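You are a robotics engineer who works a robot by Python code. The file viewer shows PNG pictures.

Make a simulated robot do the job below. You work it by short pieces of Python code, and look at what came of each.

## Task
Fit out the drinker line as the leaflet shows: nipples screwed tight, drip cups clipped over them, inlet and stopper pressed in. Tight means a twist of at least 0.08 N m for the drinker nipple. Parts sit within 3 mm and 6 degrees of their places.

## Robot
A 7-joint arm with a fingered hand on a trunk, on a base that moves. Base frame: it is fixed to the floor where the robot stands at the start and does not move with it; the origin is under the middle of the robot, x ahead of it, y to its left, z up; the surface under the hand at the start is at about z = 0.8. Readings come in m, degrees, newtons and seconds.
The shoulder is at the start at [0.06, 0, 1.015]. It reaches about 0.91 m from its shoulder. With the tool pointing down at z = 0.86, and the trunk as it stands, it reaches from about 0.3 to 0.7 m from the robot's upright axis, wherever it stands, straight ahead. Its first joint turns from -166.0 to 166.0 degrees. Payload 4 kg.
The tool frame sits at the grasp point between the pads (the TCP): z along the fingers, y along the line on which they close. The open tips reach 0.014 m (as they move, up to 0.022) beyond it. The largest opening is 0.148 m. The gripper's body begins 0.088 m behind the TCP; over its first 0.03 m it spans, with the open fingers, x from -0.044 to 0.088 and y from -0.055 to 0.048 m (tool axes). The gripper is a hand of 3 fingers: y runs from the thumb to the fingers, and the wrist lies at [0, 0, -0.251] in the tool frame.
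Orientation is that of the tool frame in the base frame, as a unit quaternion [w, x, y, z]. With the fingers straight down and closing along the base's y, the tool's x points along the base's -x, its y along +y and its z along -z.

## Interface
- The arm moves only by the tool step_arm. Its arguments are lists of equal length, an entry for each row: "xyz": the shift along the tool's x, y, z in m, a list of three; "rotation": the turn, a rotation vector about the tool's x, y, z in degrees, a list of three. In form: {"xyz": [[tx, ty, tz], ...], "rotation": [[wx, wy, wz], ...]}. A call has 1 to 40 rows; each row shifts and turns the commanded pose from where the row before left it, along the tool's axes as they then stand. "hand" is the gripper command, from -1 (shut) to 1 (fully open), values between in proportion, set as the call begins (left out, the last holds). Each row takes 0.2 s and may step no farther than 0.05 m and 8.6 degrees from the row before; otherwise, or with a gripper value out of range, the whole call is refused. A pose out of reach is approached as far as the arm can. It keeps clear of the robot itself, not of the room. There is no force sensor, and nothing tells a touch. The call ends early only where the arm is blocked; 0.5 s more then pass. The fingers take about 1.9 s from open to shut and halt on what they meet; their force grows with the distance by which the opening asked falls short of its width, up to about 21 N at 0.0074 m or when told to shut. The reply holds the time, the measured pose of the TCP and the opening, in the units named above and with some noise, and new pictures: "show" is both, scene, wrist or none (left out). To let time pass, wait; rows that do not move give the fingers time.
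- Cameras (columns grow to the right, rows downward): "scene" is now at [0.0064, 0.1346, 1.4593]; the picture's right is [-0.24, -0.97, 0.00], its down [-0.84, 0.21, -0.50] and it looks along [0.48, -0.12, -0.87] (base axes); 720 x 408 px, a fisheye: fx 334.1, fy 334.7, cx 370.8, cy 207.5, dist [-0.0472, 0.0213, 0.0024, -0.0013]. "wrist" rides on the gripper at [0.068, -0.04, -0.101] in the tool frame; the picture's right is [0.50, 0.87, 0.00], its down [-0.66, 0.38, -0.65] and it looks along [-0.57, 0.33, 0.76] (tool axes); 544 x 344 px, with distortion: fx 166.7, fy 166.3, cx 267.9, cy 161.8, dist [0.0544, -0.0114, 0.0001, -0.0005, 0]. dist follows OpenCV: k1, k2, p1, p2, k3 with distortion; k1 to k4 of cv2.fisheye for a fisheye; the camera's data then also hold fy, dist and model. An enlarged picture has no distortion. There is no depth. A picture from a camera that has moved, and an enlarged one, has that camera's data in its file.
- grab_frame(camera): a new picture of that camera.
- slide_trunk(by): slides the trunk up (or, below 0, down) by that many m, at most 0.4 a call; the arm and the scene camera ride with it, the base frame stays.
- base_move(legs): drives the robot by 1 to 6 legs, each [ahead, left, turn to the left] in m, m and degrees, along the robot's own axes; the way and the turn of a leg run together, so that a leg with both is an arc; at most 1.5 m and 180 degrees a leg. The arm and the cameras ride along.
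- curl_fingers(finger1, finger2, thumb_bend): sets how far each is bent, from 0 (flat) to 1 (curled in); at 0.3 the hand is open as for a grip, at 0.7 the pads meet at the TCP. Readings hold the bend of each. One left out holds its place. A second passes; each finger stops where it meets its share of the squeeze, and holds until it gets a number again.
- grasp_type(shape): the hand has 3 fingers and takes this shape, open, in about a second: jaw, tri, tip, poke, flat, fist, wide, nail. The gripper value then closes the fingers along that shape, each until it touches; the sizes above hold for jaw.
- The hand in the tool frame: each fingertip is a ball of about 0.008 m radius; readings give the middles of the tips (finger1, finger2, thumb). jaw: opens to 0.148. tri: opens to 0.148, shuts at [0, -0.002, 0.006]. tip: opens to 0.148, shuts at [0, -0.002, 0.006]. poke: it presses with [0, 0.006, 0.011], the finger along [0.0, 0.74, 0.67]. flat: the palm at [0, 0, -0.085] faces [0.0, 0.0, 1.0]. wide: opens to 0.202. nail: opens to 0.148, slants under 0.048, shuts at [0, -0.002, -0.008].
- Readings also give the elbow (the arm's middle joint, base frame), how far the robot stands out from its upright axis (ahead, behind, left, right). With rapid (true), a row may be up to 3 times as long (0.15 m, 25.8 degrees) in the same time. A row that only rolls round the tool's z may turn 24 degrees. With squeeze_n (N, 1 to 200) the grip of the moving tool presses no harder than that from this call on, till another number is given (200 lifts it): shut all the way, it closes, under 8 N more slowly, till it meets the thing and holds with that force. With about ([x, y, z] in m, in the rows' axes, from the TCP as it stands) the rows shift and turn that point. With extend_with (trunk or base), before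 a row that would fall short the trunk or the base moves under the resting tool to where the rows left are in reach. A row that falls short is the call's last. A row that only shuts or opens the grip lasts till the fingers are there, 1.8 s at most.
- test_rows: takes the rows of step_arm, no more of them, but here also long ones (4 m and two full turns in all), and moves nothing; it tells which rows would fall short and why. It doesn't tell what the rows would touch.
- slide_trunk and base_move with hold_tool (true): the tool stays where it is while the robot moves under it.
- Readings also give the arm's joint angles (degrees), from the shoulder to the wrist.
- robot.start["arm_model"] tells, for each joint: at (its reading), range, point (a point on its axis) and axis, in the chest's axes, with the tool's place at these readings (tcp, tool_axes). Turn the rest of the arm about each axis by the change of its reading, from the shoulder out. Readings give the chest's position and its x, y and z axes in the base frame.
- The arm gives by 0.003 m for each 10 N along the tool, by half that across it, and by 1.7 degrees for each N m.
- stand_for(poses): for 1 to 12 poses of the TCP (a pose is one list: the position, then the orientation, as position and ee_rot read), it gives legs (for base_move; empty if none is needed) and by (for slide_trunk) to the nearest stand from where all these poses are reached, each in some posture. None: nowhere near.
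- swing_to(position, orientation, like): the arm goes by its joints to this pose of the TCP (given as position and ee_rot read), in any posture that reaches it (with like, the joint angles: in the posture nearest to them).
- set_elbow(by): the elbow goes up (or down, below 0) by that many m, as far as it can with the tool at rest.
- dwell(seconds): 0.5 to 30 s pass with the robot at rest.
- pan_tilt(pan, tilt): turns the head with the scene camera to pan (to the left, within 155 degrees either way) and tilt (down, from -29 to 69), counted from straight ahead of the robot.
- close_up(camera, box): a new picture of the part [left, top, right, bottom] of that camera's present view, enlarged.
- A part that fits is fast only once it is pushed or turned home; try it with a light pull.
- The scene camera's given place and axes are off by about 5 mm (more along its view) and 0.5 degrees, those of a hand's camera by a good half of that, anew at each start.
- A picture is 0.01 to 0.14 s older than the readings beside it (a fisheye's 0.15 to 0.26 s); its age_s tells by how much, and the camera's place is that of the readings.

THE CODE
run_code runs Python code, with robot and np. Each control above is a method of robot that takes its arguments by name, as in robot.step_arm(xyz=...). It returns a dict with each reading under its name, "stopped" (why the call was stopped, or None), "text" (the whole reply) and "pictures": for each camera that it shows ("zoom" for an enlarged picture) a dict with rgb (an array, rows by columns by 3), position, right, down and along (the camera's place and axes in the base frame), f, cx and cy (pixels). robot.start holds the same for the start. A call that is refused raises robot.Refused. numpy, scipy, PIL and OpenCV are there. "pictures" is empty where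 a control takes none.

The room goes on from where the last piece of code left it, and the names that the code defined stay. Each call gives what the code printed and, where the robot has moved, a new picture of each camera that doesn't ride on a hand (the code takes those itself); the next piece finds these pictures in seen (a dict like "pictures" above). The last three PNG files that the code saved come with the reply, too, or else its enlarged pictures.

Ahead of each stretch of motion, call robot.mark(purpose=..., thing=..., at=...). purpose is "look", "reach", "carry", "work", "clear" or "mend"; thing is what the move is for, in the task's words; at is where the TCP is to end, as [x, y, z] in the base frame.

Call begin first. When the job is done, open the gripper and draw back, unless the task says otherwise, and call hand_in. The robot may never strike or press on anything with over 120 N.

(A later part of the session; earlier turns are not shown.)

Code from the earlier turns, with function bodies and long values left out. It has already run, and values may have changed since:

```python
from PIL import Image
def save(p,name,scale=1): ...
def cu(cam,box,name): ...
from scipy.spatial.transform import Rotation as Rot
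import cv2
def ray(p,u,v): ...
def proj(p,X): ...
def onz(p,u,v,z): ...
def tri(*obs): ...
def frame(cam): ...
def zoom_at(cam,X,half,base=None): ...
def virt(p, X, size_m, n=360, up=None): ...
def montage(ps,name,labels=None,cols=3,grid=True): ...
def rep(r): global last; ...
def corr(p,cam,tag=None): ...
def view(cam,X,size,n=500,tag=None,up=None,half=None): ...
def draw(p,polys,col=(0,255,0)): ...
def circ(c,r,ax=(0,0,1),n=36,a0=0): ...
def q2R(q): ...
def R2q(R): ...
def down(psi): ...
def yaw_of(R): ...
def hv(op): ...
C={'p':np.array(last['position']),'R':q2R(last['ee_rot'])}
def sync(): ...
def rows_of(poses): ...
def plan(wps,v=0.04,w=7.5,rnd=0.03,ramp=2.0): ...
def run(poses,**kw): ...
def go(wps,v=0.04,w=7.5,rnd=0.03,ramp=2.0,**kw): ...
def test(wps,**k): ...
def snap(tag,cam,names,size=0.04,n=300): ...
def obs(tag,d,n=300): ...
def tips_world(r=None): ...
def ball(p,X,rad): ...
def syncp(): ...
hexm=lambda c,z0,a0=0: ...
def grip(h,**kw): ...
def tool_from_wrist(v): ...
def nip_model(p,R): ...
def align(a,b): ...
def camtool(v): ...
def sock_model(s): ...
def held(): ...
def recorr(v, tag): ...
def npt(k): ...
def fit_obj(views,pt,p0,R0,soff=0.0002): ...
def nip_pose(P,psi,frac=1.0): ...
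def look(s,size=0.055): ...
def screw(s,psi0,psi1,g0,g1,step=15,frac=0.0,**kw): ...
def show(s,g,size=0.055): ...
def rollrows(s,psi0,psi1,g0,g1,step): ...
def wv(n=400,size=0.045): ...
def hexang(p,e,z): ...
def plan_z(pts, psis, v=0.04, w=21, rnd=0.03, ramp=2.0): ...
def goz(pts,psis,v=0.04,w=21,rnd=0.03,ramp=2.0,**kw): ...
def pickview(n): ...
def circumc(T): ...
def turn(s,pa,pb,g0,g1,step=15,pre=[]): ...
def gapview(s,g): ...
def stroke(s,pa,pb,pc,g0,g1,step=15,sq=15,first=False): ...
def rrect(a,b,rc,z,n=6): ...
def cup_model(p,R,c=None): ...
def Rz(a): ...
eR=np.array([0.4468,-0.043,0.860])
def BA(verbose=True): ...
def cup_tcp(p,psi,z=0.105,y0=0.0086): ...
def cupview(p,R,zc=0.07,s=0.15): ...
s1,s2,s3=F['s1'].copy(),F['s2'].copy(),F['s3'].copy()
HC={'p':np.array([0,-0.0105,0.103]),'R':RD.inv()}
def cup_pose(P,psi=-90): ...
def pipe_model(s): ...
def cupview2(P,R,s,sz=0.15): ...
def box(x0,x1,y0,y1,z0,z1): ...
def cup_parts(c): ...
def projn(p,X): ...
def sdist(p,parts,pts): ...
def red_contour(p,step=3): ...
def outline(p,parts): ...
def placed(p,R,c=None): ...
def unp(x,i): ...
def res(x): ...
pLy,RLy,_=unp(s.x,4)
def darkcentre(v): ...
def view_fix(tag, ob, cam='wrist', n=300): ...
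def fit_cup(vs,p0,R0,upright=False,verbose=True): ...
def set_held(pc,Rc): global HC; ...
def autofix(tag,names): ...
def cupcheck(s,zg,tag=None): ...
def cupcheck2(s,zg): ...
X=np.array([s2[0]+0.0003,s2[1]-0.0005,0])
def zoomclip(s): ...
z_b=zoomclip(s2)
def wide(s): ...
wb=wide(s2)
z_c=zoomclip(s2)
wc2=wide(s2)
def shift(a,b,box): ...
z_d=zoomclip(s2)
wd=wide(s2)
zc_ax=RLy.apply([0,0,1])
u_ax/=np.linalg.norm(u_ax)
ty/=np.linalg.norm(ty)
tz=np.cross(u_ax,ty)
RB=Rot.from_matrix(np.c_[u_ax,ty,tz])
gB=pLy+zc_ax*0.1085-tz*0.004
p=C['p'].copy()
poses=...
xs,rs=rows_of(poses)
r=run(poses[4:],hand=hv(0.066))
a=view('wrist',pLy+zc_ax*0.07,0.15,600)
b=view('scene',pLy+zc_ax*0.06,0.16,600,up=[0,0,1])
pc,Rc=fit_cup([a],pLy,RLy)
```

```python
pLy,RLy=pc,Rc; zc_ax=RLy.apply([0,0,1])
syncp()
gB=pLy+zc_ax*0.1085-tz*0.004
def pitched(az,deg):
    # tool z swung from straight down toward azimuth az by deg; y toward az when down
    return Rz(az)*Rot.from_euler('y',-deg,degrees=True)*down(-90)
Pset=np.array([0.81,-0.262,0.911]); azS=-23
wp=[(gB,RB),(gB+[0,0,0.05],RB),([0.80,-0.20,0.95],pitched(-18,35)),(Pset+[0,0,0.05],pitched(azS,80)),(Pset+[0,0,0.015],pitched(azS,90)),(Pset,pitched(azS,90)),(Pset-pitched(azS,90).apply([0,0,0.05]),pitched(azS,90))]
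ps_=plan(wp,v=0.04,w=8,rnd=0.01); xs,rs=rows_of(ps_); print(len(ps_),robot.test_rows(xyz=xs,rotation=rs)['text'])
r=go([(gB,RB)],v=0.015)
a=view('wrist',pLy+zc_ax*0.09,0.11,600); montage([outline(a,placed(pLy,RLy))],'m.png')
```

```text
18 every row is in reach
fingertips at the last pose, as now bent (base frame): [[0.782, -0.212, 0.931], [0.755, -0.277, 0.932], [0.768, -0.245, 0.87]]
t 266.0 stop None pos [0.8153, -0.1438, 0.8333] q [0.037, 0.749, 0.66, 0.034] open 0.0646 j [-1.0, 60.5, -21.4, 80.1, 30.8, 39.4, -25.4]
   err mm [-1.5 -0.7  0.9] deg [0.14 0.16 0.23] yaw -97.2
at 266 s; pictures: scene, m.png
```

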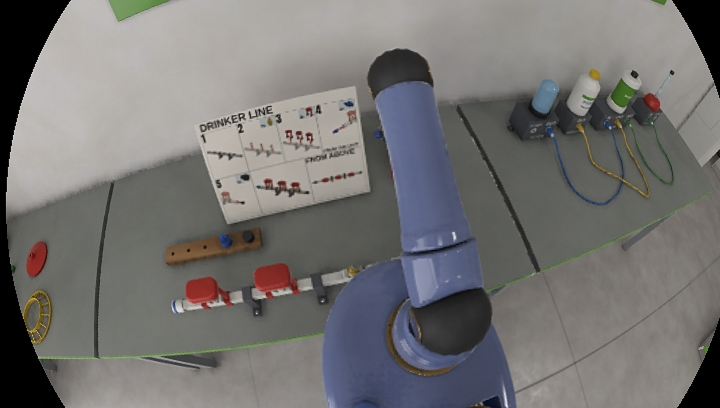

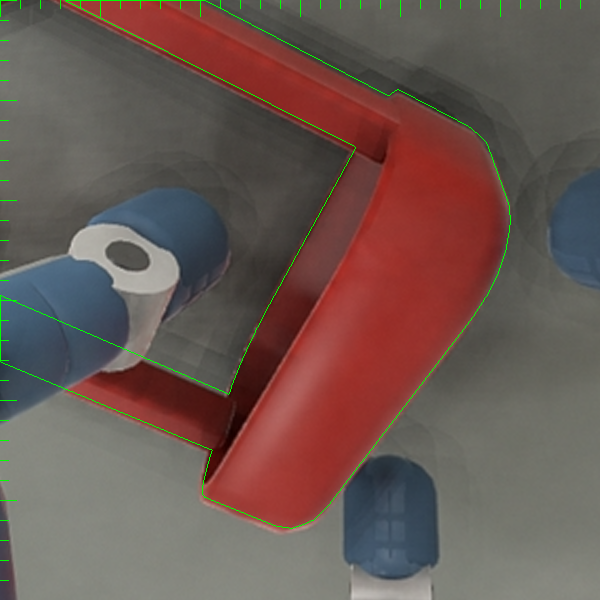

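```python
r=grip(-1,squeeze_n=12)
r=rep(robot.dwell(seconds=0.8)); print(r['fingertips'])
a=view('wrist',pLy+zc_ax*0.07,0.15,600); pc,Rc=fit_cup([a],pLy,RLy); set_held(pc,Rc)
montage([outline(a,placed(pc,Rc))],'m.png')
```

```text
t 268.1 stop None pos [0.8152, -0.1437, 0.8336] q [0.037, 0.749, 0.66, 0.034] open 0.0056 j [-1.0, 60.4, -21.4, 80.2, 30.8, 39.4, -25.5]
   tips [[0.012, 0.0087, 0.0068], [-0.0144, 0.0089, 0.0069], [0.0001, -0.0091, 0.0078]] [0.66, 0.65, 0.7]
t 268.9 stop None pos [0.8152, -0.1438, 0.8336] q [0.037, 0.749, 0.66, 0.034] open 0.0047 j [-1.0, 60.4, -21.4, 80.2, 30.8, 39.3, -25.5]
[[0.012, 0.0066, 0.0067], [-0.0061, 0.0064, 0.0066], [-0.0001, -0.0111, 0.0058]]
cup [ 0.7076 -0.1327  0.8259] axis [ 0.9944 -0.0965  0.0427] yaw 84.7 rms 2.54 n 563
held [-0.0038 -0.1097 -0.0048] [0.0333 0.9976 0.0608]
at 269 s; pictures: scene, m.png
```

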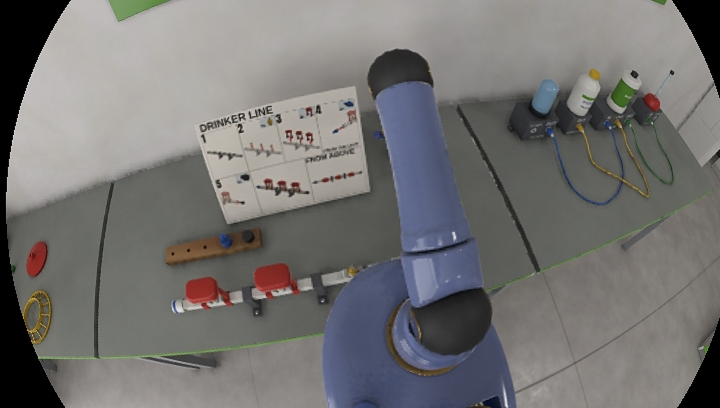

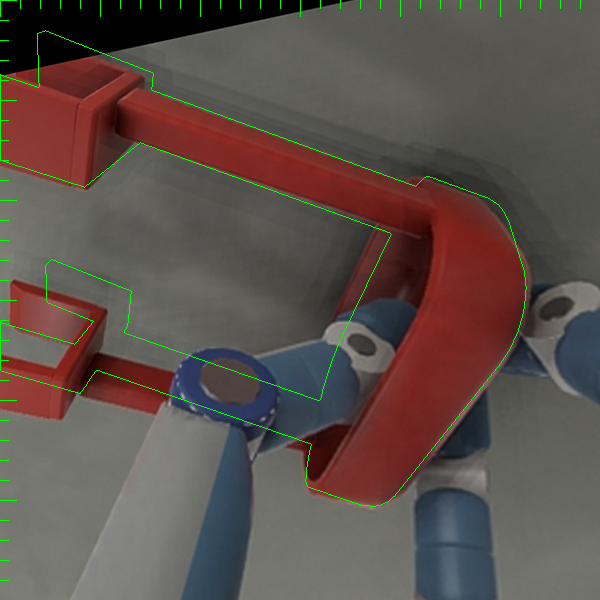

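```python
def fit_multi(vs,p0,R0,axes,angs,piv=(0,0,0.11)):
    best=None
    for ax_ in axes:
        for an in angs:
            Rr=Rot.from_rotvec(np.radians(an)*np.array(ax_)); c_=p0+R0.apply(piv); p=c_-Rr.apply(R0.apply(piv)); R=Rr*R0
            for it in range(2): p,R=fit_cup(vs,p,R,verbose=False)
            sc=0
            for v in vs:
                pts=red_contour(v); d=sdist(v,placed(p,R),pts)*np.linalg.norm(p-v['position'])/v['f']; sc+=np.minimum(np.abs(d),0.002).mean()
            if best is None or sc<best[0]: best=(sc,p,R)
    print('score mm',best[0]*1000); return fit_cup(vs,best[1],best[2])
pc,Rc=fit_multi([a],pc,Rc,[u_ax],[0,6,12,18]); set_held(pc,Rc)
montage([outline(a,placed(pc,Rc))],'m.png')
print('top centre in tool',HC['p']+HC['R'].apply([0,0,0.11]))
```

```text
score mm 0.32989914322705716
cup [ 0.7076 -0.131   0.8374] axis [ 0.987  -0.1254 -0.1002] yaw 82.7 rms 0.5 n 623
held [-0.0021 -0.1087 -0.0163] [0.0037 0.9793 0.2026]
top centre in tool [-0.0017 -0.001   0.006 ]
at 269 s; pictures: m.png
```

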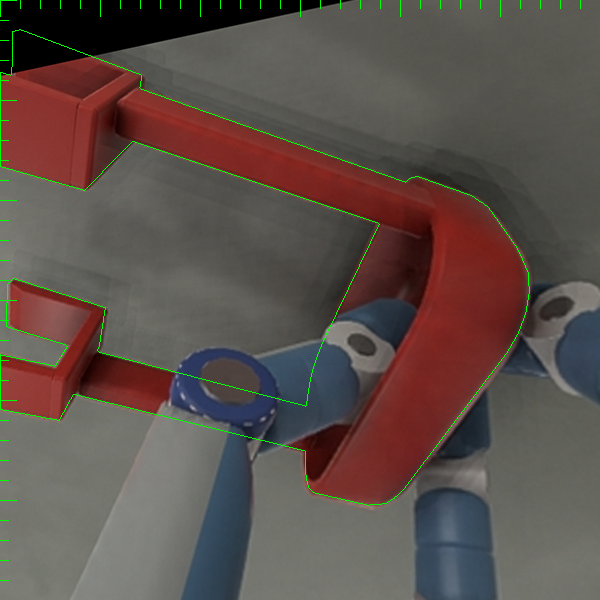

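```python
wp=[(gB+[0,0,0.012],RB),(gB+[-0.005,-0.01,0.06],pitched(-9,12)),([0.80,-0.20,0.945],pitched(-18,40)),(Pset+[0,0,0.04],pitched(azS,80)),(Pset+[0,0,0.025],pitched(azS,90))]
ps_=plan(wp,v=0.03,w=6,rnd=0.02); xs,rs=rows_of(ps_); print(len(ps_),robot.test_rows(xyz=xs,rotation=rs)['text'])
robot.mark(purpose='mend',thing='drip cup',at=Pset.tolist())
r=run(ps_+[ps_[-1]]); print(r['fingertips'],r['elbow'])
p0=C['p']+C['R'].apply(HC['p']); R0=C['R']*HC['R']
a=view('wrist',p0+R0.apply([0,0,0.065]),0.16,600); b=view('scene',p0+R0.apply([0,0,0.06]),0.18,600,up=[0,0,1])
pc,Rc=fit_multi([a],p0,R0,[R0.apply([1,0,0])],[-12,-6,0,6]); set_held(pc,Rc)
montage([outline(a,placed(pc,Rc)),outline(b,placed(pc,Rc))],'m.png')
```

```text
18 every row is in reach
fingertips at the last pose, as now bent (base frame): [[0.819, -0.253, 0.943], [0.812, -0.271, 0.942], [0.814, -0.264, 0.925]]
t 273.0 stop None pos [0.809, -0.2617, 0.9365] q [0.589, 0.59, 0.391, 0.389] open 0.0046 j [50.7, 71.9, 27.9, 115.7, -16.3, -86.8, -26.8]
   err mm [-1.   0.3  0.5] deg [-0.02  0.18 -0.02] yaw -113.0
[[0.0076, 0.0053, 0.004], [-0.0037, 0.005, 0.0056], [0.0005, -0.0088, 0.006]] [0.4786, -0.2687, 1.2305]
score mm 0.48644922553760866
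cup [ 0.7967 -0.2605  0.8283] axis [ 0.1678 -0.0358  0.9852] yaw 67.1 rms 1.37 n 664
held [-0.0038 -0.1077 -0.0128] [0.0326 0.9852 0.1685]
at 273 s; pictures: scene, m.png
```

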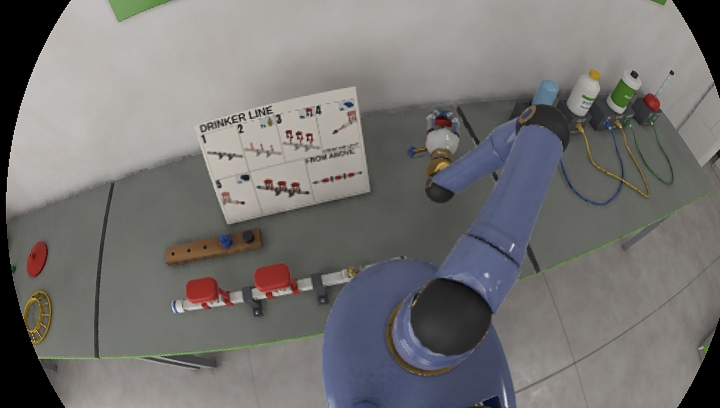

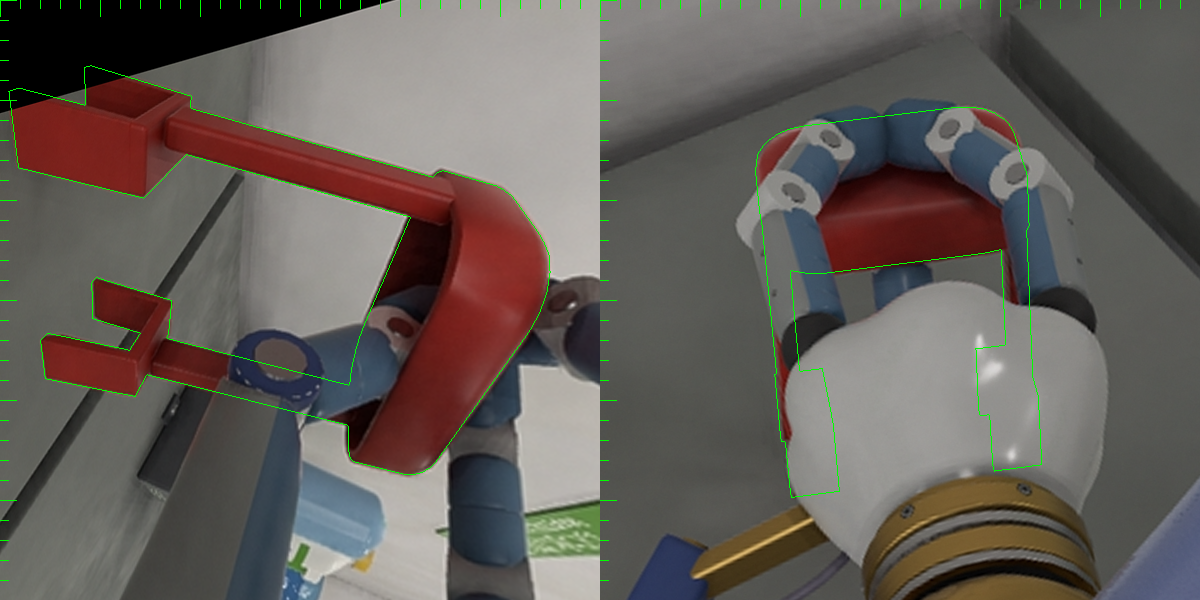

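```python
Pf=np.array([0.808,-0.262,0.0])
def cup_pose3(P,psi,frac=1.0):
    R=Rz(psi)*HC['R'].inv(); return (np.array(P)-R.apply(HC['p']),R)
t1=cup_pose3(Pf+[0,0,0.815],67); t2=cup_pose3(Pf+[0,0,0.805],67)
print('wrist',t2[0]+t2[1].apply([0,0,-0.251]),'cam',t2[0]+t2[1].apply([0.068,-0.04,-0.101]))
ps_=plan([t1,t2],v=0.008,w=3,rnd=0.004,ramp=1); xs,rs=rows_of(ps_); print(len(ps_),robot.test_rows(xyz=xs,rotation=rs)['text'])
r=run(ps_+[ps_[-1]]); print(r['fingertips'])
p0=C['p']+C['R'].apply(HC['p']); R0=C['R']*HC['R']
a=view('wrist',p0+R0.apply([0,0,0.06]),0.16,600); b=view('scene',p0+R0.apply([0,0,0.06]),0.18,600,up=[0,0,1])
pc,Rc=fit_cup([a],p0,R0)
montage([outline(a,placed(pc,Rc)),outline(b,placed(pc,Rc))],'m.png')
```

```text
wrist [ 0.5755 -0.1625  0.8711] cam [ 0.7445 -0.1593  0.8592]
6 every row is in reach
fingertips at the last pose, as now bent (base frame): [[0.808, -0.253, 0.919], [0.804, -0.265, 0.919], [0.809, -0.262, 0.906]]
t 274.8 stop None pos [0.8022, -0.2591, 0.9147] q [0.629, 0.545, 0.346, 0.433] open 0.0044 j [48.9, 82.3, 24.7, 107.7, -24.4, -98.3, -24.3]
   err mm [-0.8  0.5  1.3] deg [0.26 0.02 0.12] yaw -112.7
[[0.0073, 0.0049, 0.0037], [-0.0037, 0.005, 0.0056], [-0.0002, -0.01, 0.0067]]
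cup [ 0.8091 -0.2604  0.8038] axis [-0.0051 -0.0153  0.9999] yaw 67.3 rms 1.86 n 680
at 275 s; pictures: scene, m.png
```

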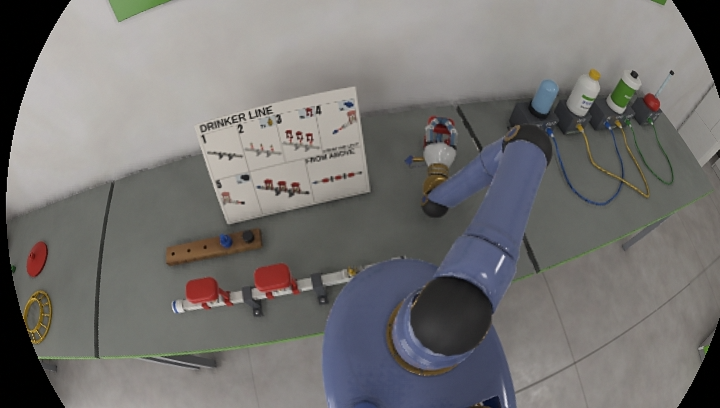

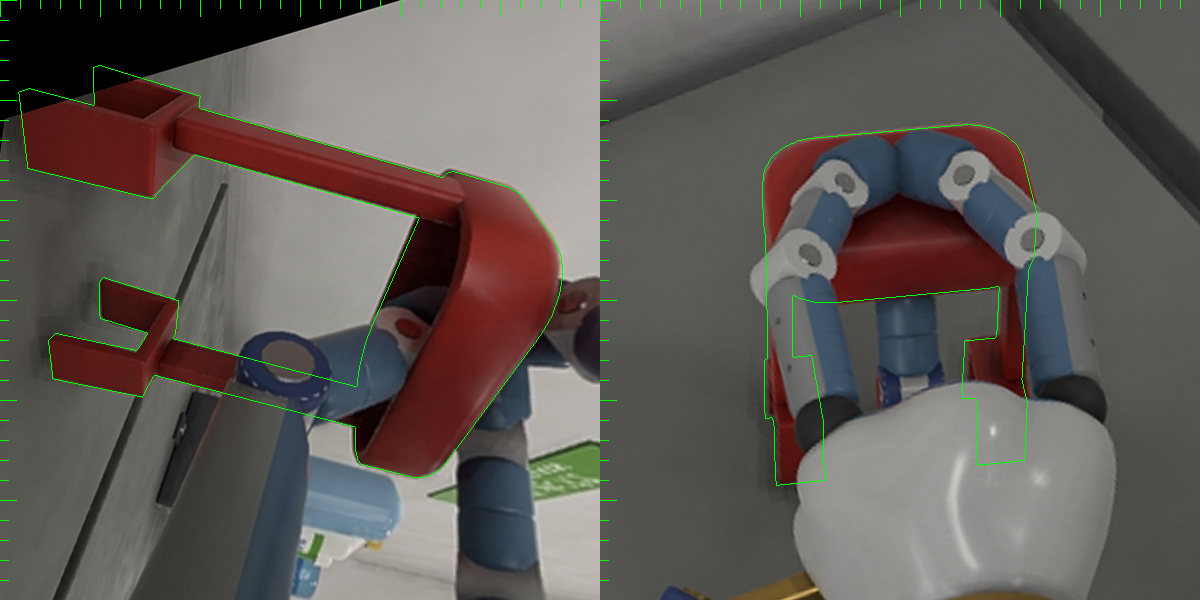

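```python
r=run([cup_pose3(Pf+[0,0,z],67) for z in (0.8035,0.802,0.801)])
r=grip(hv(0.07))
a=view('wrist',Pf+[0,0,0.862],0.16,600); b=view('scene',Pf+[0,0,0.862],0.18,600,up=[0,0,1])
pc,Rc=fit_cup([a],Pf+[0,0,0.801],Rz(67))
montage([outline(a,placed(pc,Rc)),outline(b,placed(pc,Rc))],'m.png')
print((Rc.inv().apply(tips_world()-pc)))
```

```text
t 275.7 stop None pos [0.8015, -0.2589, 0.9096] q [0.629, 0.545, 0.346, 0.433] open 0.0054 j [48.7, 82.8, 24.6, 107.2, -24.6, -98.3, -24.2]
   err mm [-1.5  0.7  0.2] deg [0.26 0.02 0.12] yaw -112.7
t 277.4 stop None pos [0.8014, -0.259, 0.9097] q [0.629, 0.545, 0.346, 0.433] open 0.0691 j [48.7, 82.8, 24.6, 107.2, -24.5, -98.3, -24.2]
   tips [[0.037, 0.0211, 0.0064], [-0.0372, 0.0222, 0.0064], [0.0001, -0.0434, 0.0062]] [0.51, 0.51, 0.51]
cup [ 0.808  -0.2617  0.7999] axis [ 0.0033 -0.0015  1.    ] yaw 66.1 rms 0.49 n 663
[[ 0.036   0.0055  0.133 ]
 [-0.0382  0.0042  0.1314]
 [ 0.0017 -0.0059  0.0681]]
at 277 s; pictures: scene, m.png
```

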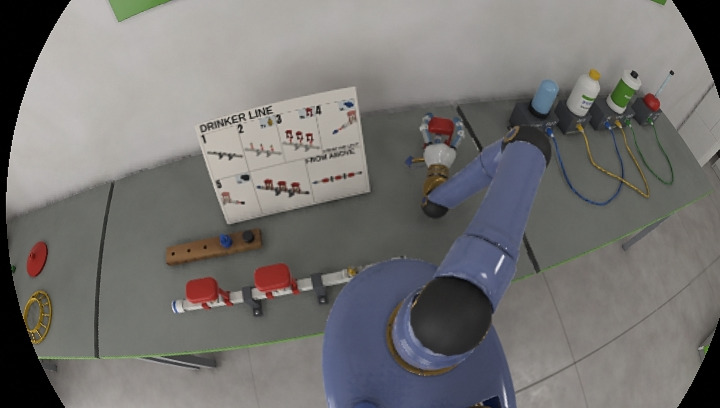

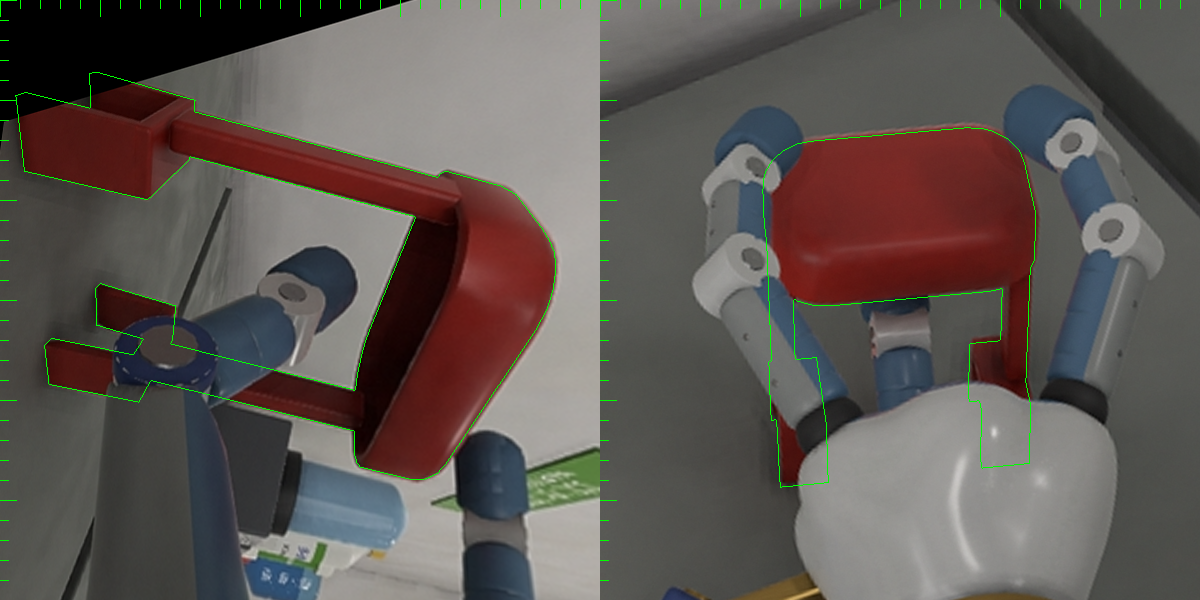

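```python
pB=np.array([0.808,-0.2617,0.801]); aB=66.1; azS=aB-90
dr=Rz(azS).apply([1,0,0]); top=pB+[0,0,0.11]
gB=cup_tcp(pB,aB-180,z=0.106,y0=0.012); p=C['p'].copy()
wp=[(p-0.048*dr+[0,0,0.002],pitched(azS,95)),(top-0.045*dr+[0,0,0.045],pitched(azS,55)),(gB+[0,0,0.06],pitched(azS,5)),(gB+[0,0,0.04],pitched(azS,0))]
ps_=plan(wp,v=0.02,w=7,rnd=0.012); xs,rs=rows_of(ps_); print(len(ps_),robot.test_rows(xyz=xs,rotation=rs)['text'])
def boxdist(q):
    q=Rz(-aB).apply(q-pB); d=np.abs(q-[0,0,0.0995])-[0.039,0.026,0.0105]; return np.linalg.norm(np.maximum(d,0))
for rt in (0.043,0.058):
    print([round(1000*min(boxdist(p_+R_.apply([rt*np.cos(t),rt*np.sin(t),0.006])) for t in np.radians([30,150,270]))-10) for p_,R_ in ps_])
r=run(ps_,hand=hv(0.10))
a=view('wrist',pB+[0,0,0.07],0.15,600); pc,Rc=fit_cup([a],pB,Rz(aB),upright=True)
montage([outline(a,placed(pc,Rc))],'m.png')
```

```text
19 every row is in reach
fingertips at the last pose, as now bent (base frame): [[0.852, -0.241, 0.941], [0.823, -0.309, 0.941], [0.778, -0.249, 0.941]]
[10, 11, 12, 16, 15, 17, 20, 24, 27, 28, 26, 25, 24, 25, 28, 32, 34, 24, 20]
[19, 20, 24, 28, 25, 25, 26, 30, 35, 36, 34, 32, 31, 31, 32, 35, 37, 29, 25]
t 281.6 stop None pos [0.8187, -0.267, 0.9462] q [0.001, 0.838, 0.546, -0.001] open 0.0988 j [6.2, 63.1, -38.6, 57.3, 36.3, 70.0, -16.2]
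   err mm [-0.3 -0.4 -0.8] deg [-0.16  0.03  0.07] yaw -113.8
cup [ 0.8073 -0.2613  0.7999] axis [-0.0001  0.0002  1.    ] yaw 66.4 rms 0.21 n 354
at 282 s; pictures: scene, m.png
```

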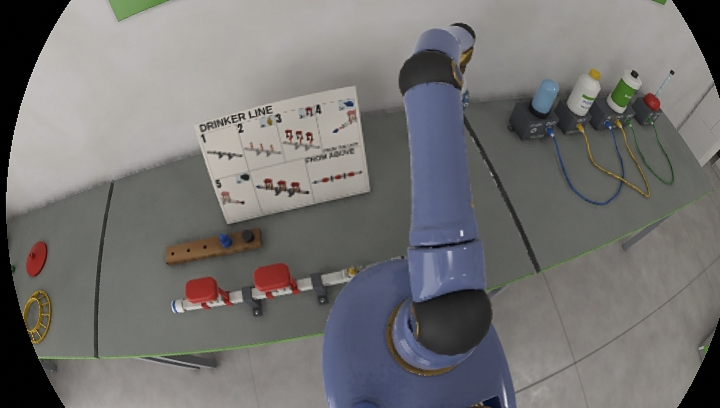

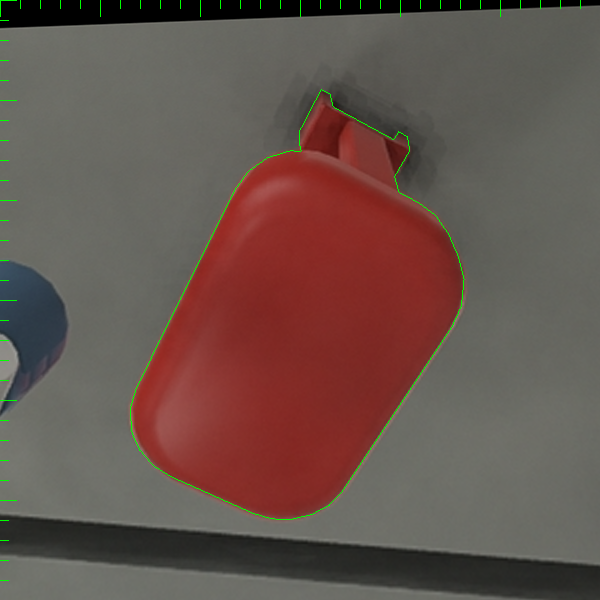

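```python
pB=np.array([0.8075,-0.2613,0.801]); aB=66.4
gB=cup_tcp(pB,aB-180,z=0.1065,y0=0.0105)
r=go([(gB,down(aB-180))],v=0.015)
r=grip(-1,squeeze_n=15); r=rep(robot.dwell(seconds=0.6)); print(r['fingertips'])
a=view('wrist',pB+[0,0,0.07],0.15,600); pc,Rc=fit_cup([a],pB,Rz(aB)); set_held(pc,Rc)
montage([outline(a,placed(pc,Rc))],'m.png')
```

```text
t 283.0 stop None pos [0.8164, -0.2648, 0.9066] q [-0.001, 0.836, 0.549, 0.001] open 0.0988 j [6.4, 65.7, -36.9, 59.1, 37.0, 65.5, -17.5]
   err mm [-0.7  0.7 -0.9] deg [ 0.16 -0.03  0.19] yaw -113.4
t 284.9 stop None pos [0.8164, -0.2649, 0.9068] q [-0.001, 0.836, 0.549, 0.001] open 0.0687 j [6.4, 65.7, -36.9, 59.2, 37.0, 65.5, -17.5]
   tips [[0.0349, 0.0212, 0.0058], [-0.0325, 0.0197, 0.0059], [0.0, -0.0465, 0.006]] [0.52, 0.53, 0.5]
t 285.5 stop None pos [0.8164, -0.2649, 0.9069] q [-0.001, 0.836, 0.549, 0.001] open 0.0672 j [6.4, 65.6, -36.9, 59.2, 37.0, 65.5, -17.5]
[[0.0349, 0.0212, 0.0058], [-0.0303, 0.0195, 0.0054], [0.0, -0.0465, 0.006]]
cup [ 0.8073 -0.261   0.8014] axis [-0.0294  0.0139  0.9995] yaw 66.8 rms 0.23 n 363
held [ 0.0002 -0.0108  0.1061] [ 0.0009 -0.0325 -0.9995]
at 286 s; pictures: scene, m.png
```

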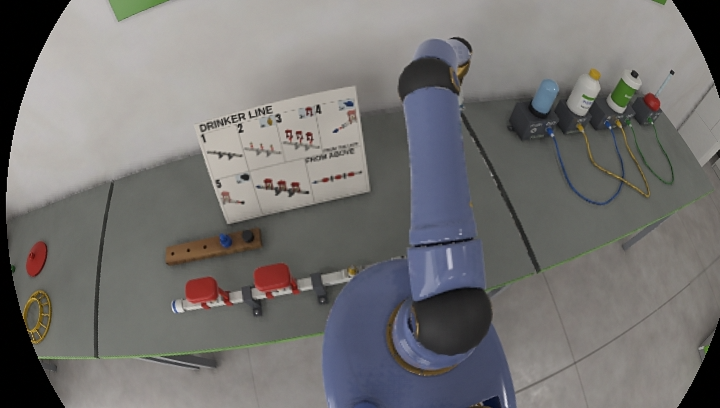

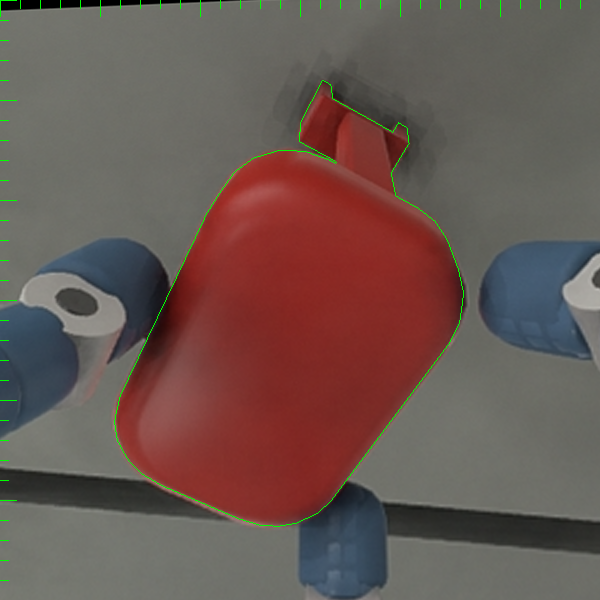

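```python
r=rep(robot.dwell(seconds=1.0)); print(r['fingertips'])
a=view('wrist',pB+[0,0,0.07],0.15,600); pc,Rc=fit_cup([a],pB,Rz(aB)); set_held(pc,Rc)
montage([outline(a,placed(pc,Rc))],'m.png')
```

```text
t 286.5 stop None pos [0.8164, -0.2648, 0.9067] q [-0.001, 0.836, 0.549, 0.001] open 0.0594 j [6.4, 65.6, -36.9, 59.2, 37.0, 65.5, -17.5]
[[0.0208, 0.0151, 0.0034], [-0.0178, 0.0153, 0.0038], [-0.0002, -0.046, 0.0061]]
cup [ 0.8067 -0.2619  0.8022] axis [-0.0311  0.0299  0.9991] yaw 66.8 rms 0.42 n 329
held [-0.0008 -0.011   0.1053] [ 0.015  -0.0405 -0.9991]
at 287 s; pictures: scene, m.png
```

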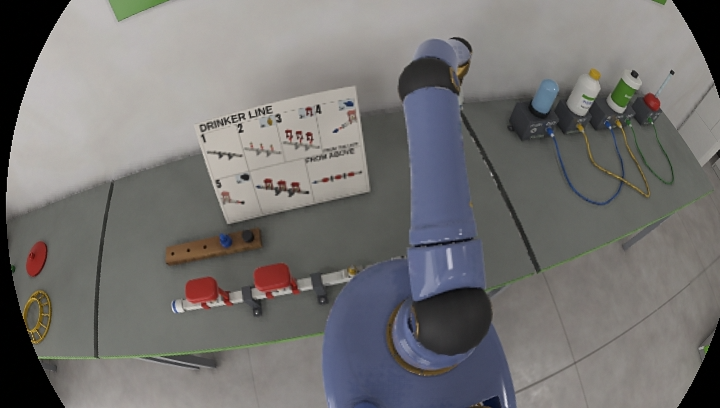

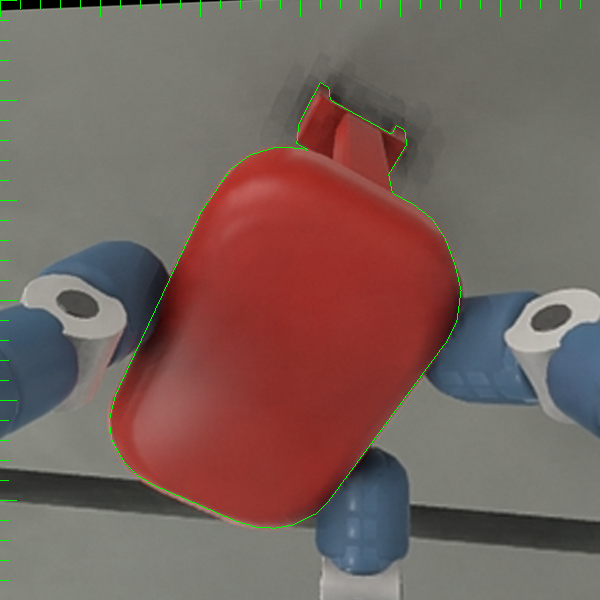

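```python
p=C['p'].copy()
robot.mark(purpose='carry',thing='drip cup',at=[0.46,0.081,0.953])
poses=[(p+[0,0,0.004],C['R']),(p+[0,0,0.012],C['R'])]
Csave=dict(C); C['p']=poses[-1][0]
poses+=plan([(p+[-0.01,0.005,0.06],down(-112)),([0.70,-0.17,1.05],down(-92))],v=0.035,w=8,rnd=0.04); C.update(Csave)
r=run(poses); print(r['fingertips'])
assert r['opening']>0.05
r=rep(robot.base_move(legs=[[-0.15,0.225,0]])); print(r['chest position'],r['fingertips']); sync()
p0=C['p']+C['R'].apply(HC['p']); R0=C['R']*HC['R']
a=view('wrist',p0+R0.apply([0,0,0.075]),0.15,700); b=view('scene',p0+R0.apply([0,0,0.06]),0.16,700,up=[0,0,1])
pc,Rc=fit_cup([a],p0,R0); set_held(pc,Rc)
montage([outline(a,placed(pc,Rc)),outline(b,placed(pc,Rc))],'m.png')
```

```text
t 289.2 stop None pos [0.6999, -0.1703, 1.0497] q [-0.001, 0.72, 0.694, 0.002] open 0.0587 j [-13.9, 31.3, -43.7, 97.6, 24.5, 61.0, -35.6]
   err mm [-0.1 -0.3 -0.3] deg [ 0.24 -0.09 -0.11] yaw -92.1
[[0.0189, 0.0163, 0.0015], [-0.0172, 0.0158, 0.0025], [-0.0002, -0.046, 0.0061]]
t 291.9 stop None pos [0.5472, 0.053, 1.0502] q [-0.002, 0.72, 0.694, 0.003] open 0.0588 j [-13.9, 31.3, -43.7, 97.6, 24.4, 61.1, -35.6]
[0.0439, 0.1996, 1.155] [[0.0182, 0.014, 0.0034], [-0.0165, 0.0144, 0.0035], [0.0008, -0.0456, 0.0055]]
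cup [0.5371 0.0546 0.9442] axis [-0.0449  0.015   0.9989] yaw 89.2 rms 0.37 n 358
held [ 0.0004 -0.0103  0.106 ] [ 0.0204 -0.0442 -0.9988]
at 292 s; pictures: scene, m.png
```

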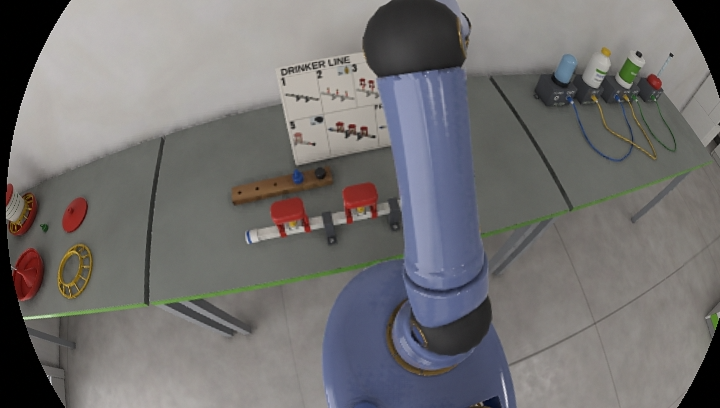

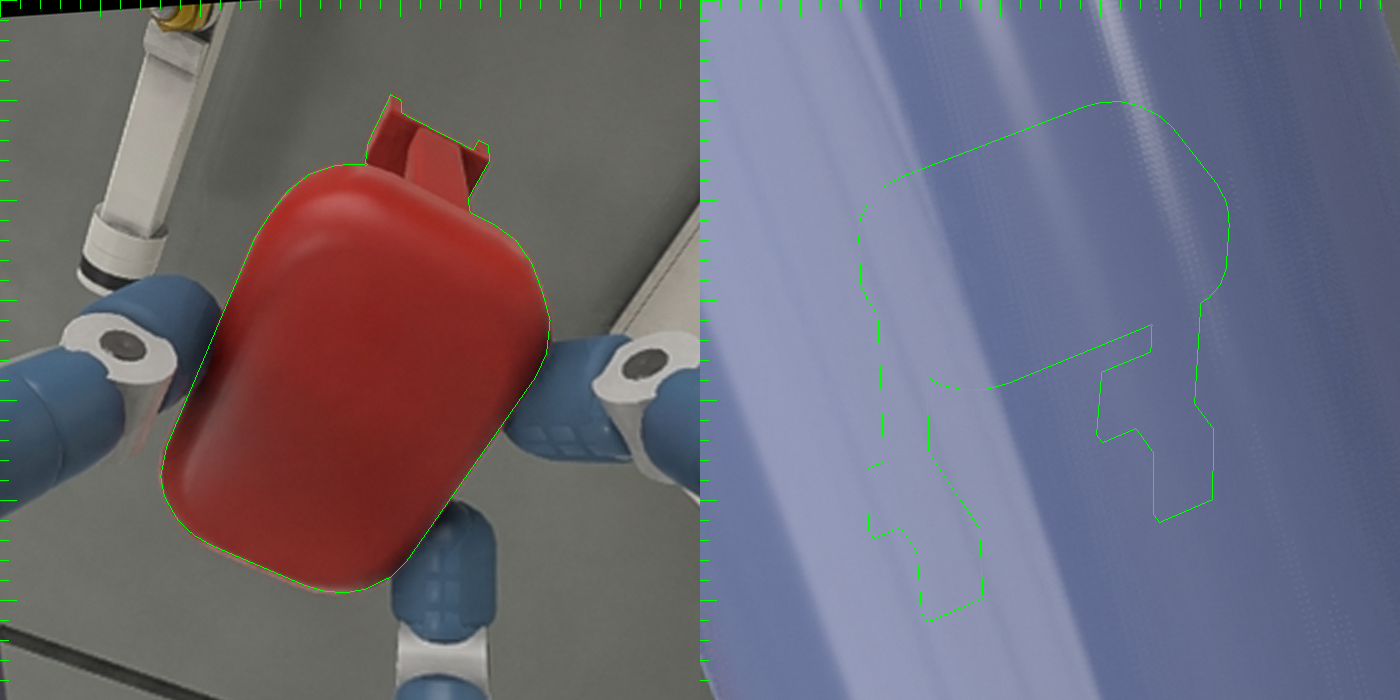

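```python
tgt=cup_pose([s3[0],s3[1],0.879],90)
ps_=plan([(tgt[0]+[0,0,0.062],tgt[1]),tgt],v=0.03,w=6,rnd=0.025)
r=run(ps_+[ps_[-1]]); print(r['fingertips'])
a=view('wrist',np.array([s3[0],s3[1],0.879+0.075]),0.15,700)
b=view('scene',np.array([s3[0],s3[1],0.92]),0.15,700,up=[0,0,1])
pc,Rc=fit_cup([a],np.array([s3[0],s3[1],0.879]),Rz(90)); print(pc-s3)
a2=view('wrist',np.array([s3[0],s3[1]+0.03,0.885]),0.06,700)
a3=view('wrist',eR,0.06,700)
montage([draw(outline(a,placed(pc,Rc)),pipe_model(s3),(0,255,255)),outline(b,placed(pc,Rc)),draw(a2,pipe_model(s3),(0,255,255)),a3],'m.png',cols=2)
save(frame('wrist'),'w.png',2)
```

```text
t 293.9 stop None pos [0.4609, 0.0774, 0.9843] q [-0.022, 0.716, 0.697, -0.011] open 0.0594 j [-16.3, 25.9, -41.8, 119.2, 23.5, 46.3, -38.5]
   err mm [ 0.3 -0.4 -0.1] deg [-0.31  0.16 -0.19] yaw -91.6
[[0.0182, 0.014, 0.0034], [-0.0165, 0.0144, 0.0035], [0.0003, -0.047, 0.0064]]
cup [0.4451 0.0798 0.8796] axis [ 0.0002 -0.0004  1.    ] yaw 89.5 rms 0.34 n 363
[-0.0006 -0.0008 -0.0026]
at 294 s; pictures: scene, m.png, w.png
```

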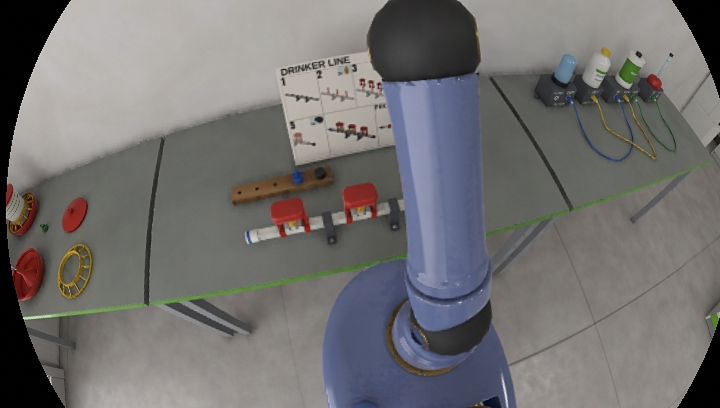

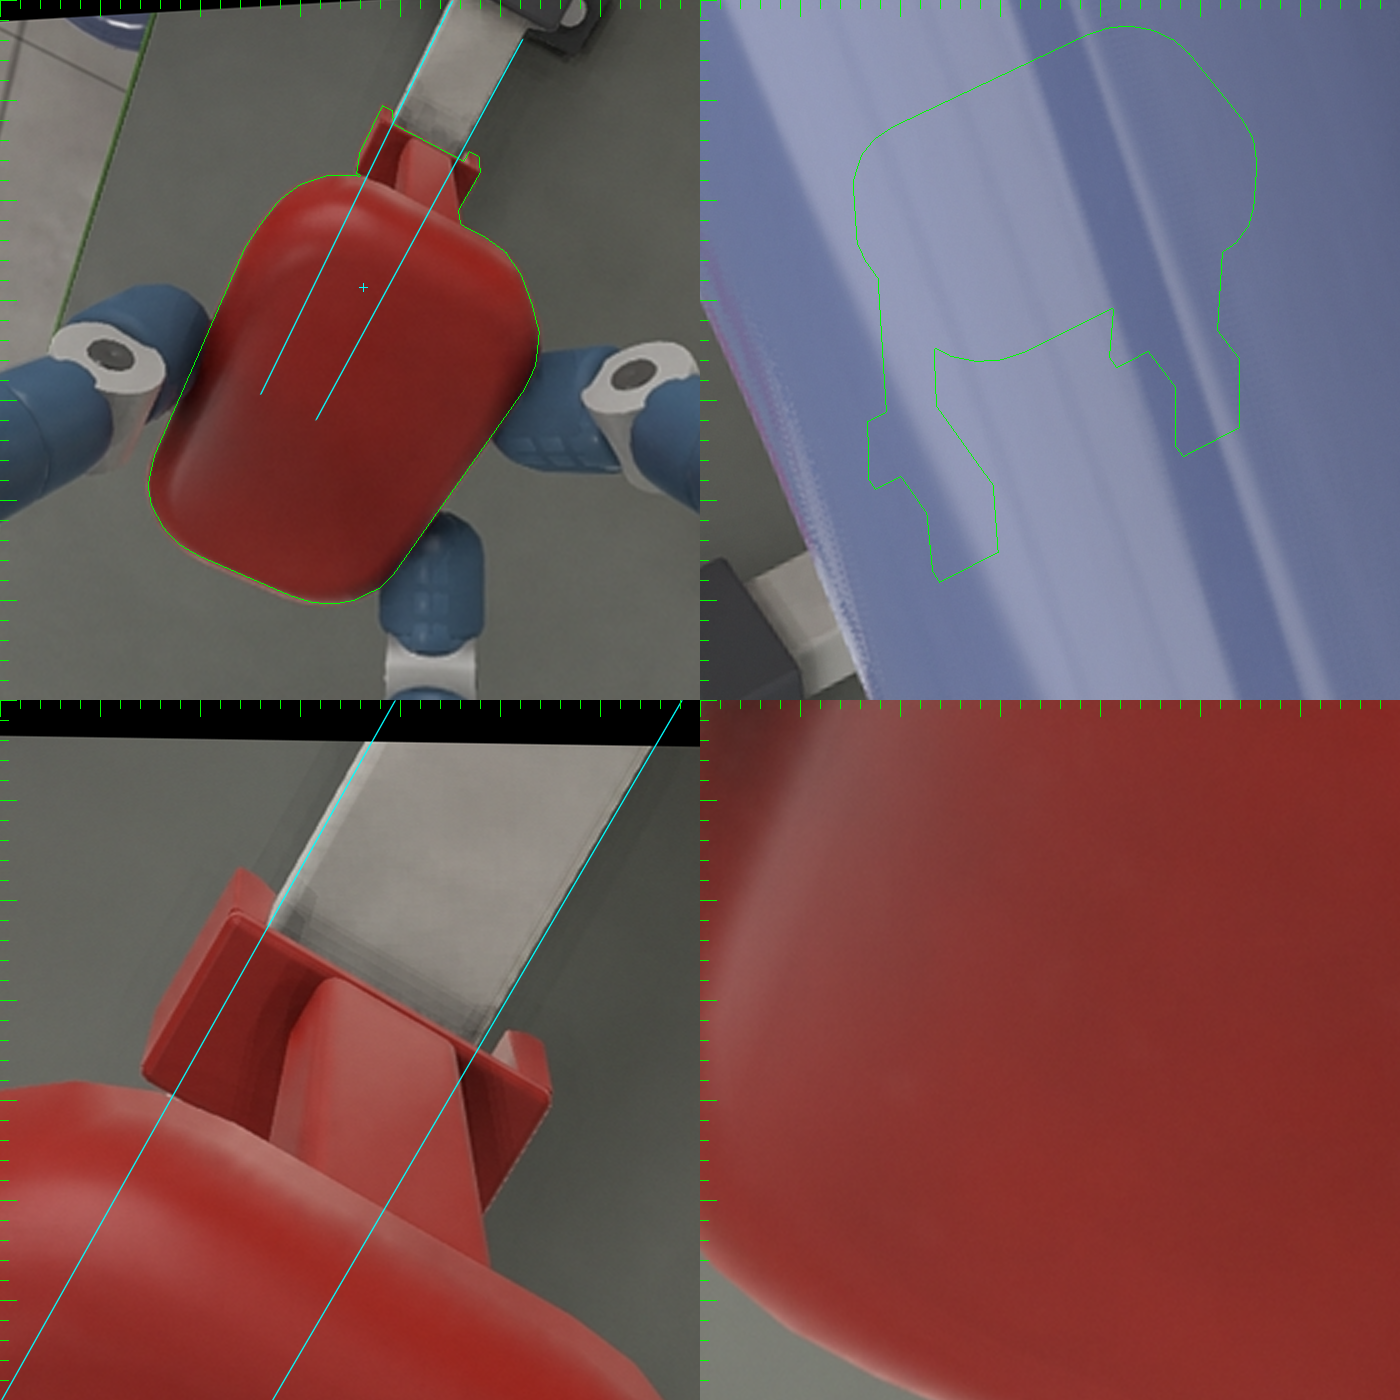

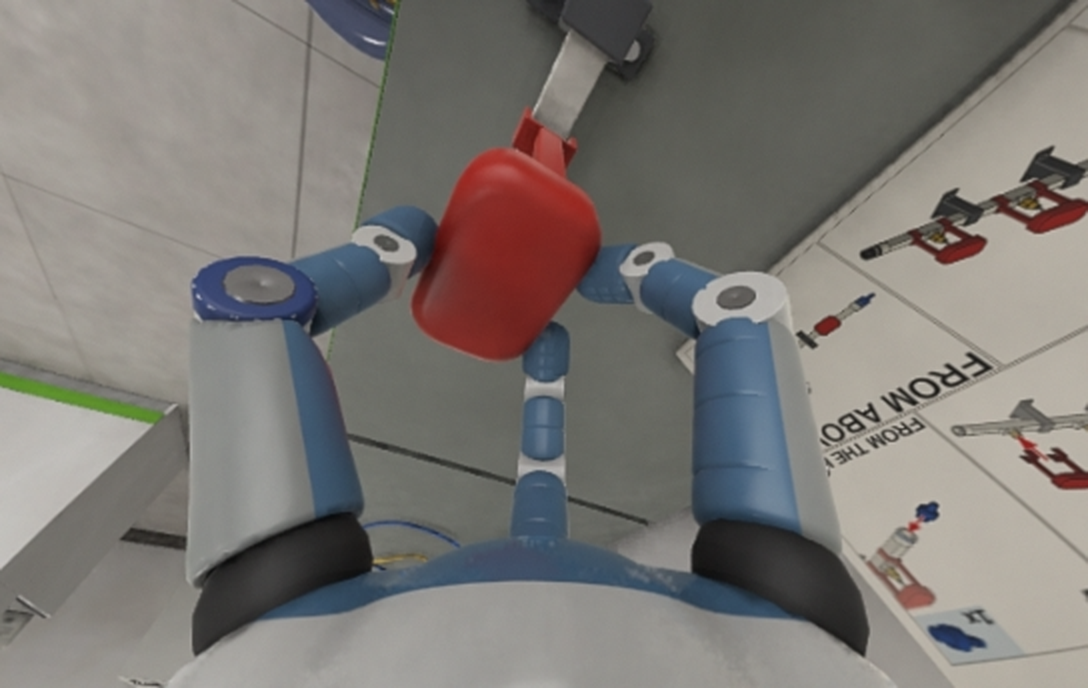

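```python
set_held(pc+[0,-0.0004,0],Rc)
X=np.array([s3[0]-0.0002,s3[1],0])
robot.mark(purpose='work',thing='drip cup',at=[0.461,0.079,0.953])
r=run([cup_pose(X+[0,0,z],90) for z in (0.878,0.875,0.872,0.868,0.864,0.860,0.856,0.853,0.850,0.847,0.844,0.842,0.841,0.841)])
print(r['fingertips'])
def wclip(s): return view('wrist',np.array([s[0],s[1]+0.035,0.872]),0.06,500)
wP=wclip(s3)
a=view('wrist',np.array([s3[0],s3[1],0.849+0.075]),0.15,500)
pc,Rc=fit_cup([a],np.array([s3[0],s3[1],0.849]),Rz(90)); print(pc-s3)
montage([wP,outline(a,placed(pc,Rc))],'m.png')
```

```text
held [-0.0008 -0.0109  0.1054] [ 0.02   -0.0439 -0.9988]
t 296.9 stop None pos [0.4602, 0.0795, 0.9504] q [-0.024, 0.715, 0.698, -0.013] open 0.0593 j [-14.0, 30.4, -39.1, 120.0, 28.0, 42.3, -42.2]
   err mm [-0.8  0.3  4.6] deg [-0.28  0.5  -0.48] yaw -91.4
[[0.0179, 0.0158, 0.0018], [-0.0128, 0.0166, 0.0017], [0.0002, -0.0456, 0.005]]
cup [0.4462 0.0836 0.8496] axis [-0.002  -0.0002  1.    ] yaw 90.5 rms 0.3 n 249
[ 0.0005  0.0029 -0.0326]
at 297 s; pictures: scene, m.png
```

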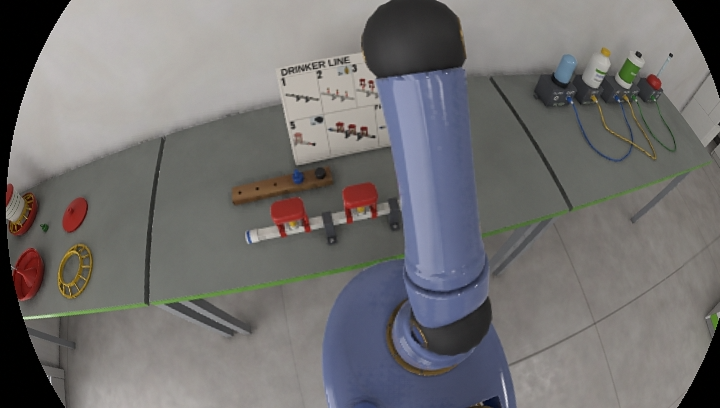

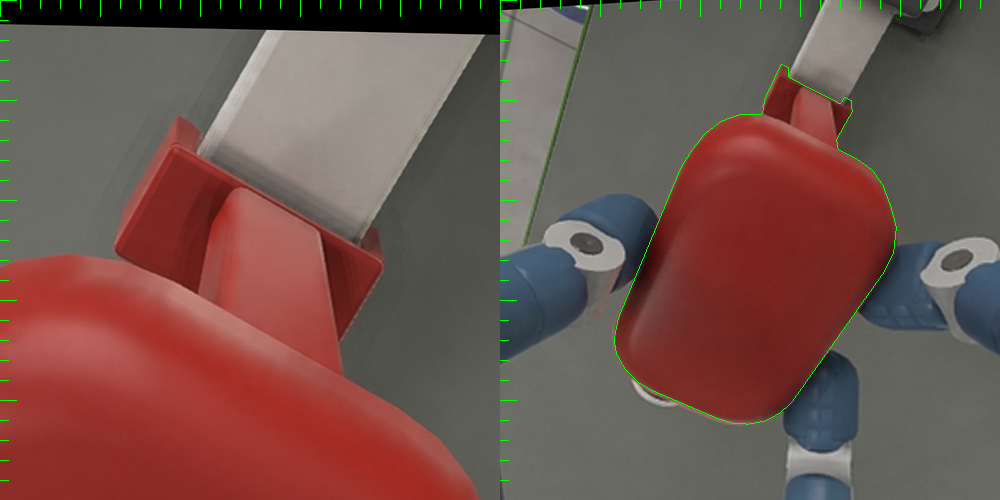

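```python
def rawz(box): return robot.close_up(camera='wrist',box=box)['pictures']['zoom']
bx=[240,5,335,95]
rP=rawz(bx)
r=go([cup_pose(X+[0,0,0.847],90)],v=0.003,ramp=1); print(r['fingertips']); rQ=rawz(bx)
r=go([cup_pose(X+[0,0,0.849],90)],v=0.003,ramp=1); print(r['fingertips']); rR=rawz(bx)
Image.fromarray(np.vstack([rP['rgb'],rQ['rgb'],rR['rgb']])).save('m.png')
```

```text
t 297.8 stop None pos [0.4602, 0.0789, 0.952] q [-0.024, 0.715, 0.699, -0.013] open 0.059 j [-14.1, 30.1, -39.2, 120.1, 27.8, 42.4, -42.1]
   err mm [-0.8 -0.3  0.2] deg [-0.28  0.49 -0.4 ] yaw -91.3
[[0.0179, 0.0158, 0.0018], [-0.0132, 0.0163, 0.0027], [0.0002, -0.0456, 0.005]]
t 298.4 stop None pos [0.4607, 0.0795, 0.953] q [-0.022, 0.714, 0.699, -0.012] open 0.0583 j [-14.3, 29.9, -39.2, 120.3, 27.7, 42.2, -42.0]
   err mm [-0.3  0.3 -0.8] deg [-0.36  0.25 -0.32] yaw -91.2
[[0.0174, 0.0159, 0.0029], [-0.0139, 0.0157, 0.0023], [0.0, -0.0463, 0.0062]]
at 298 s; pictures: scene, m.png
```

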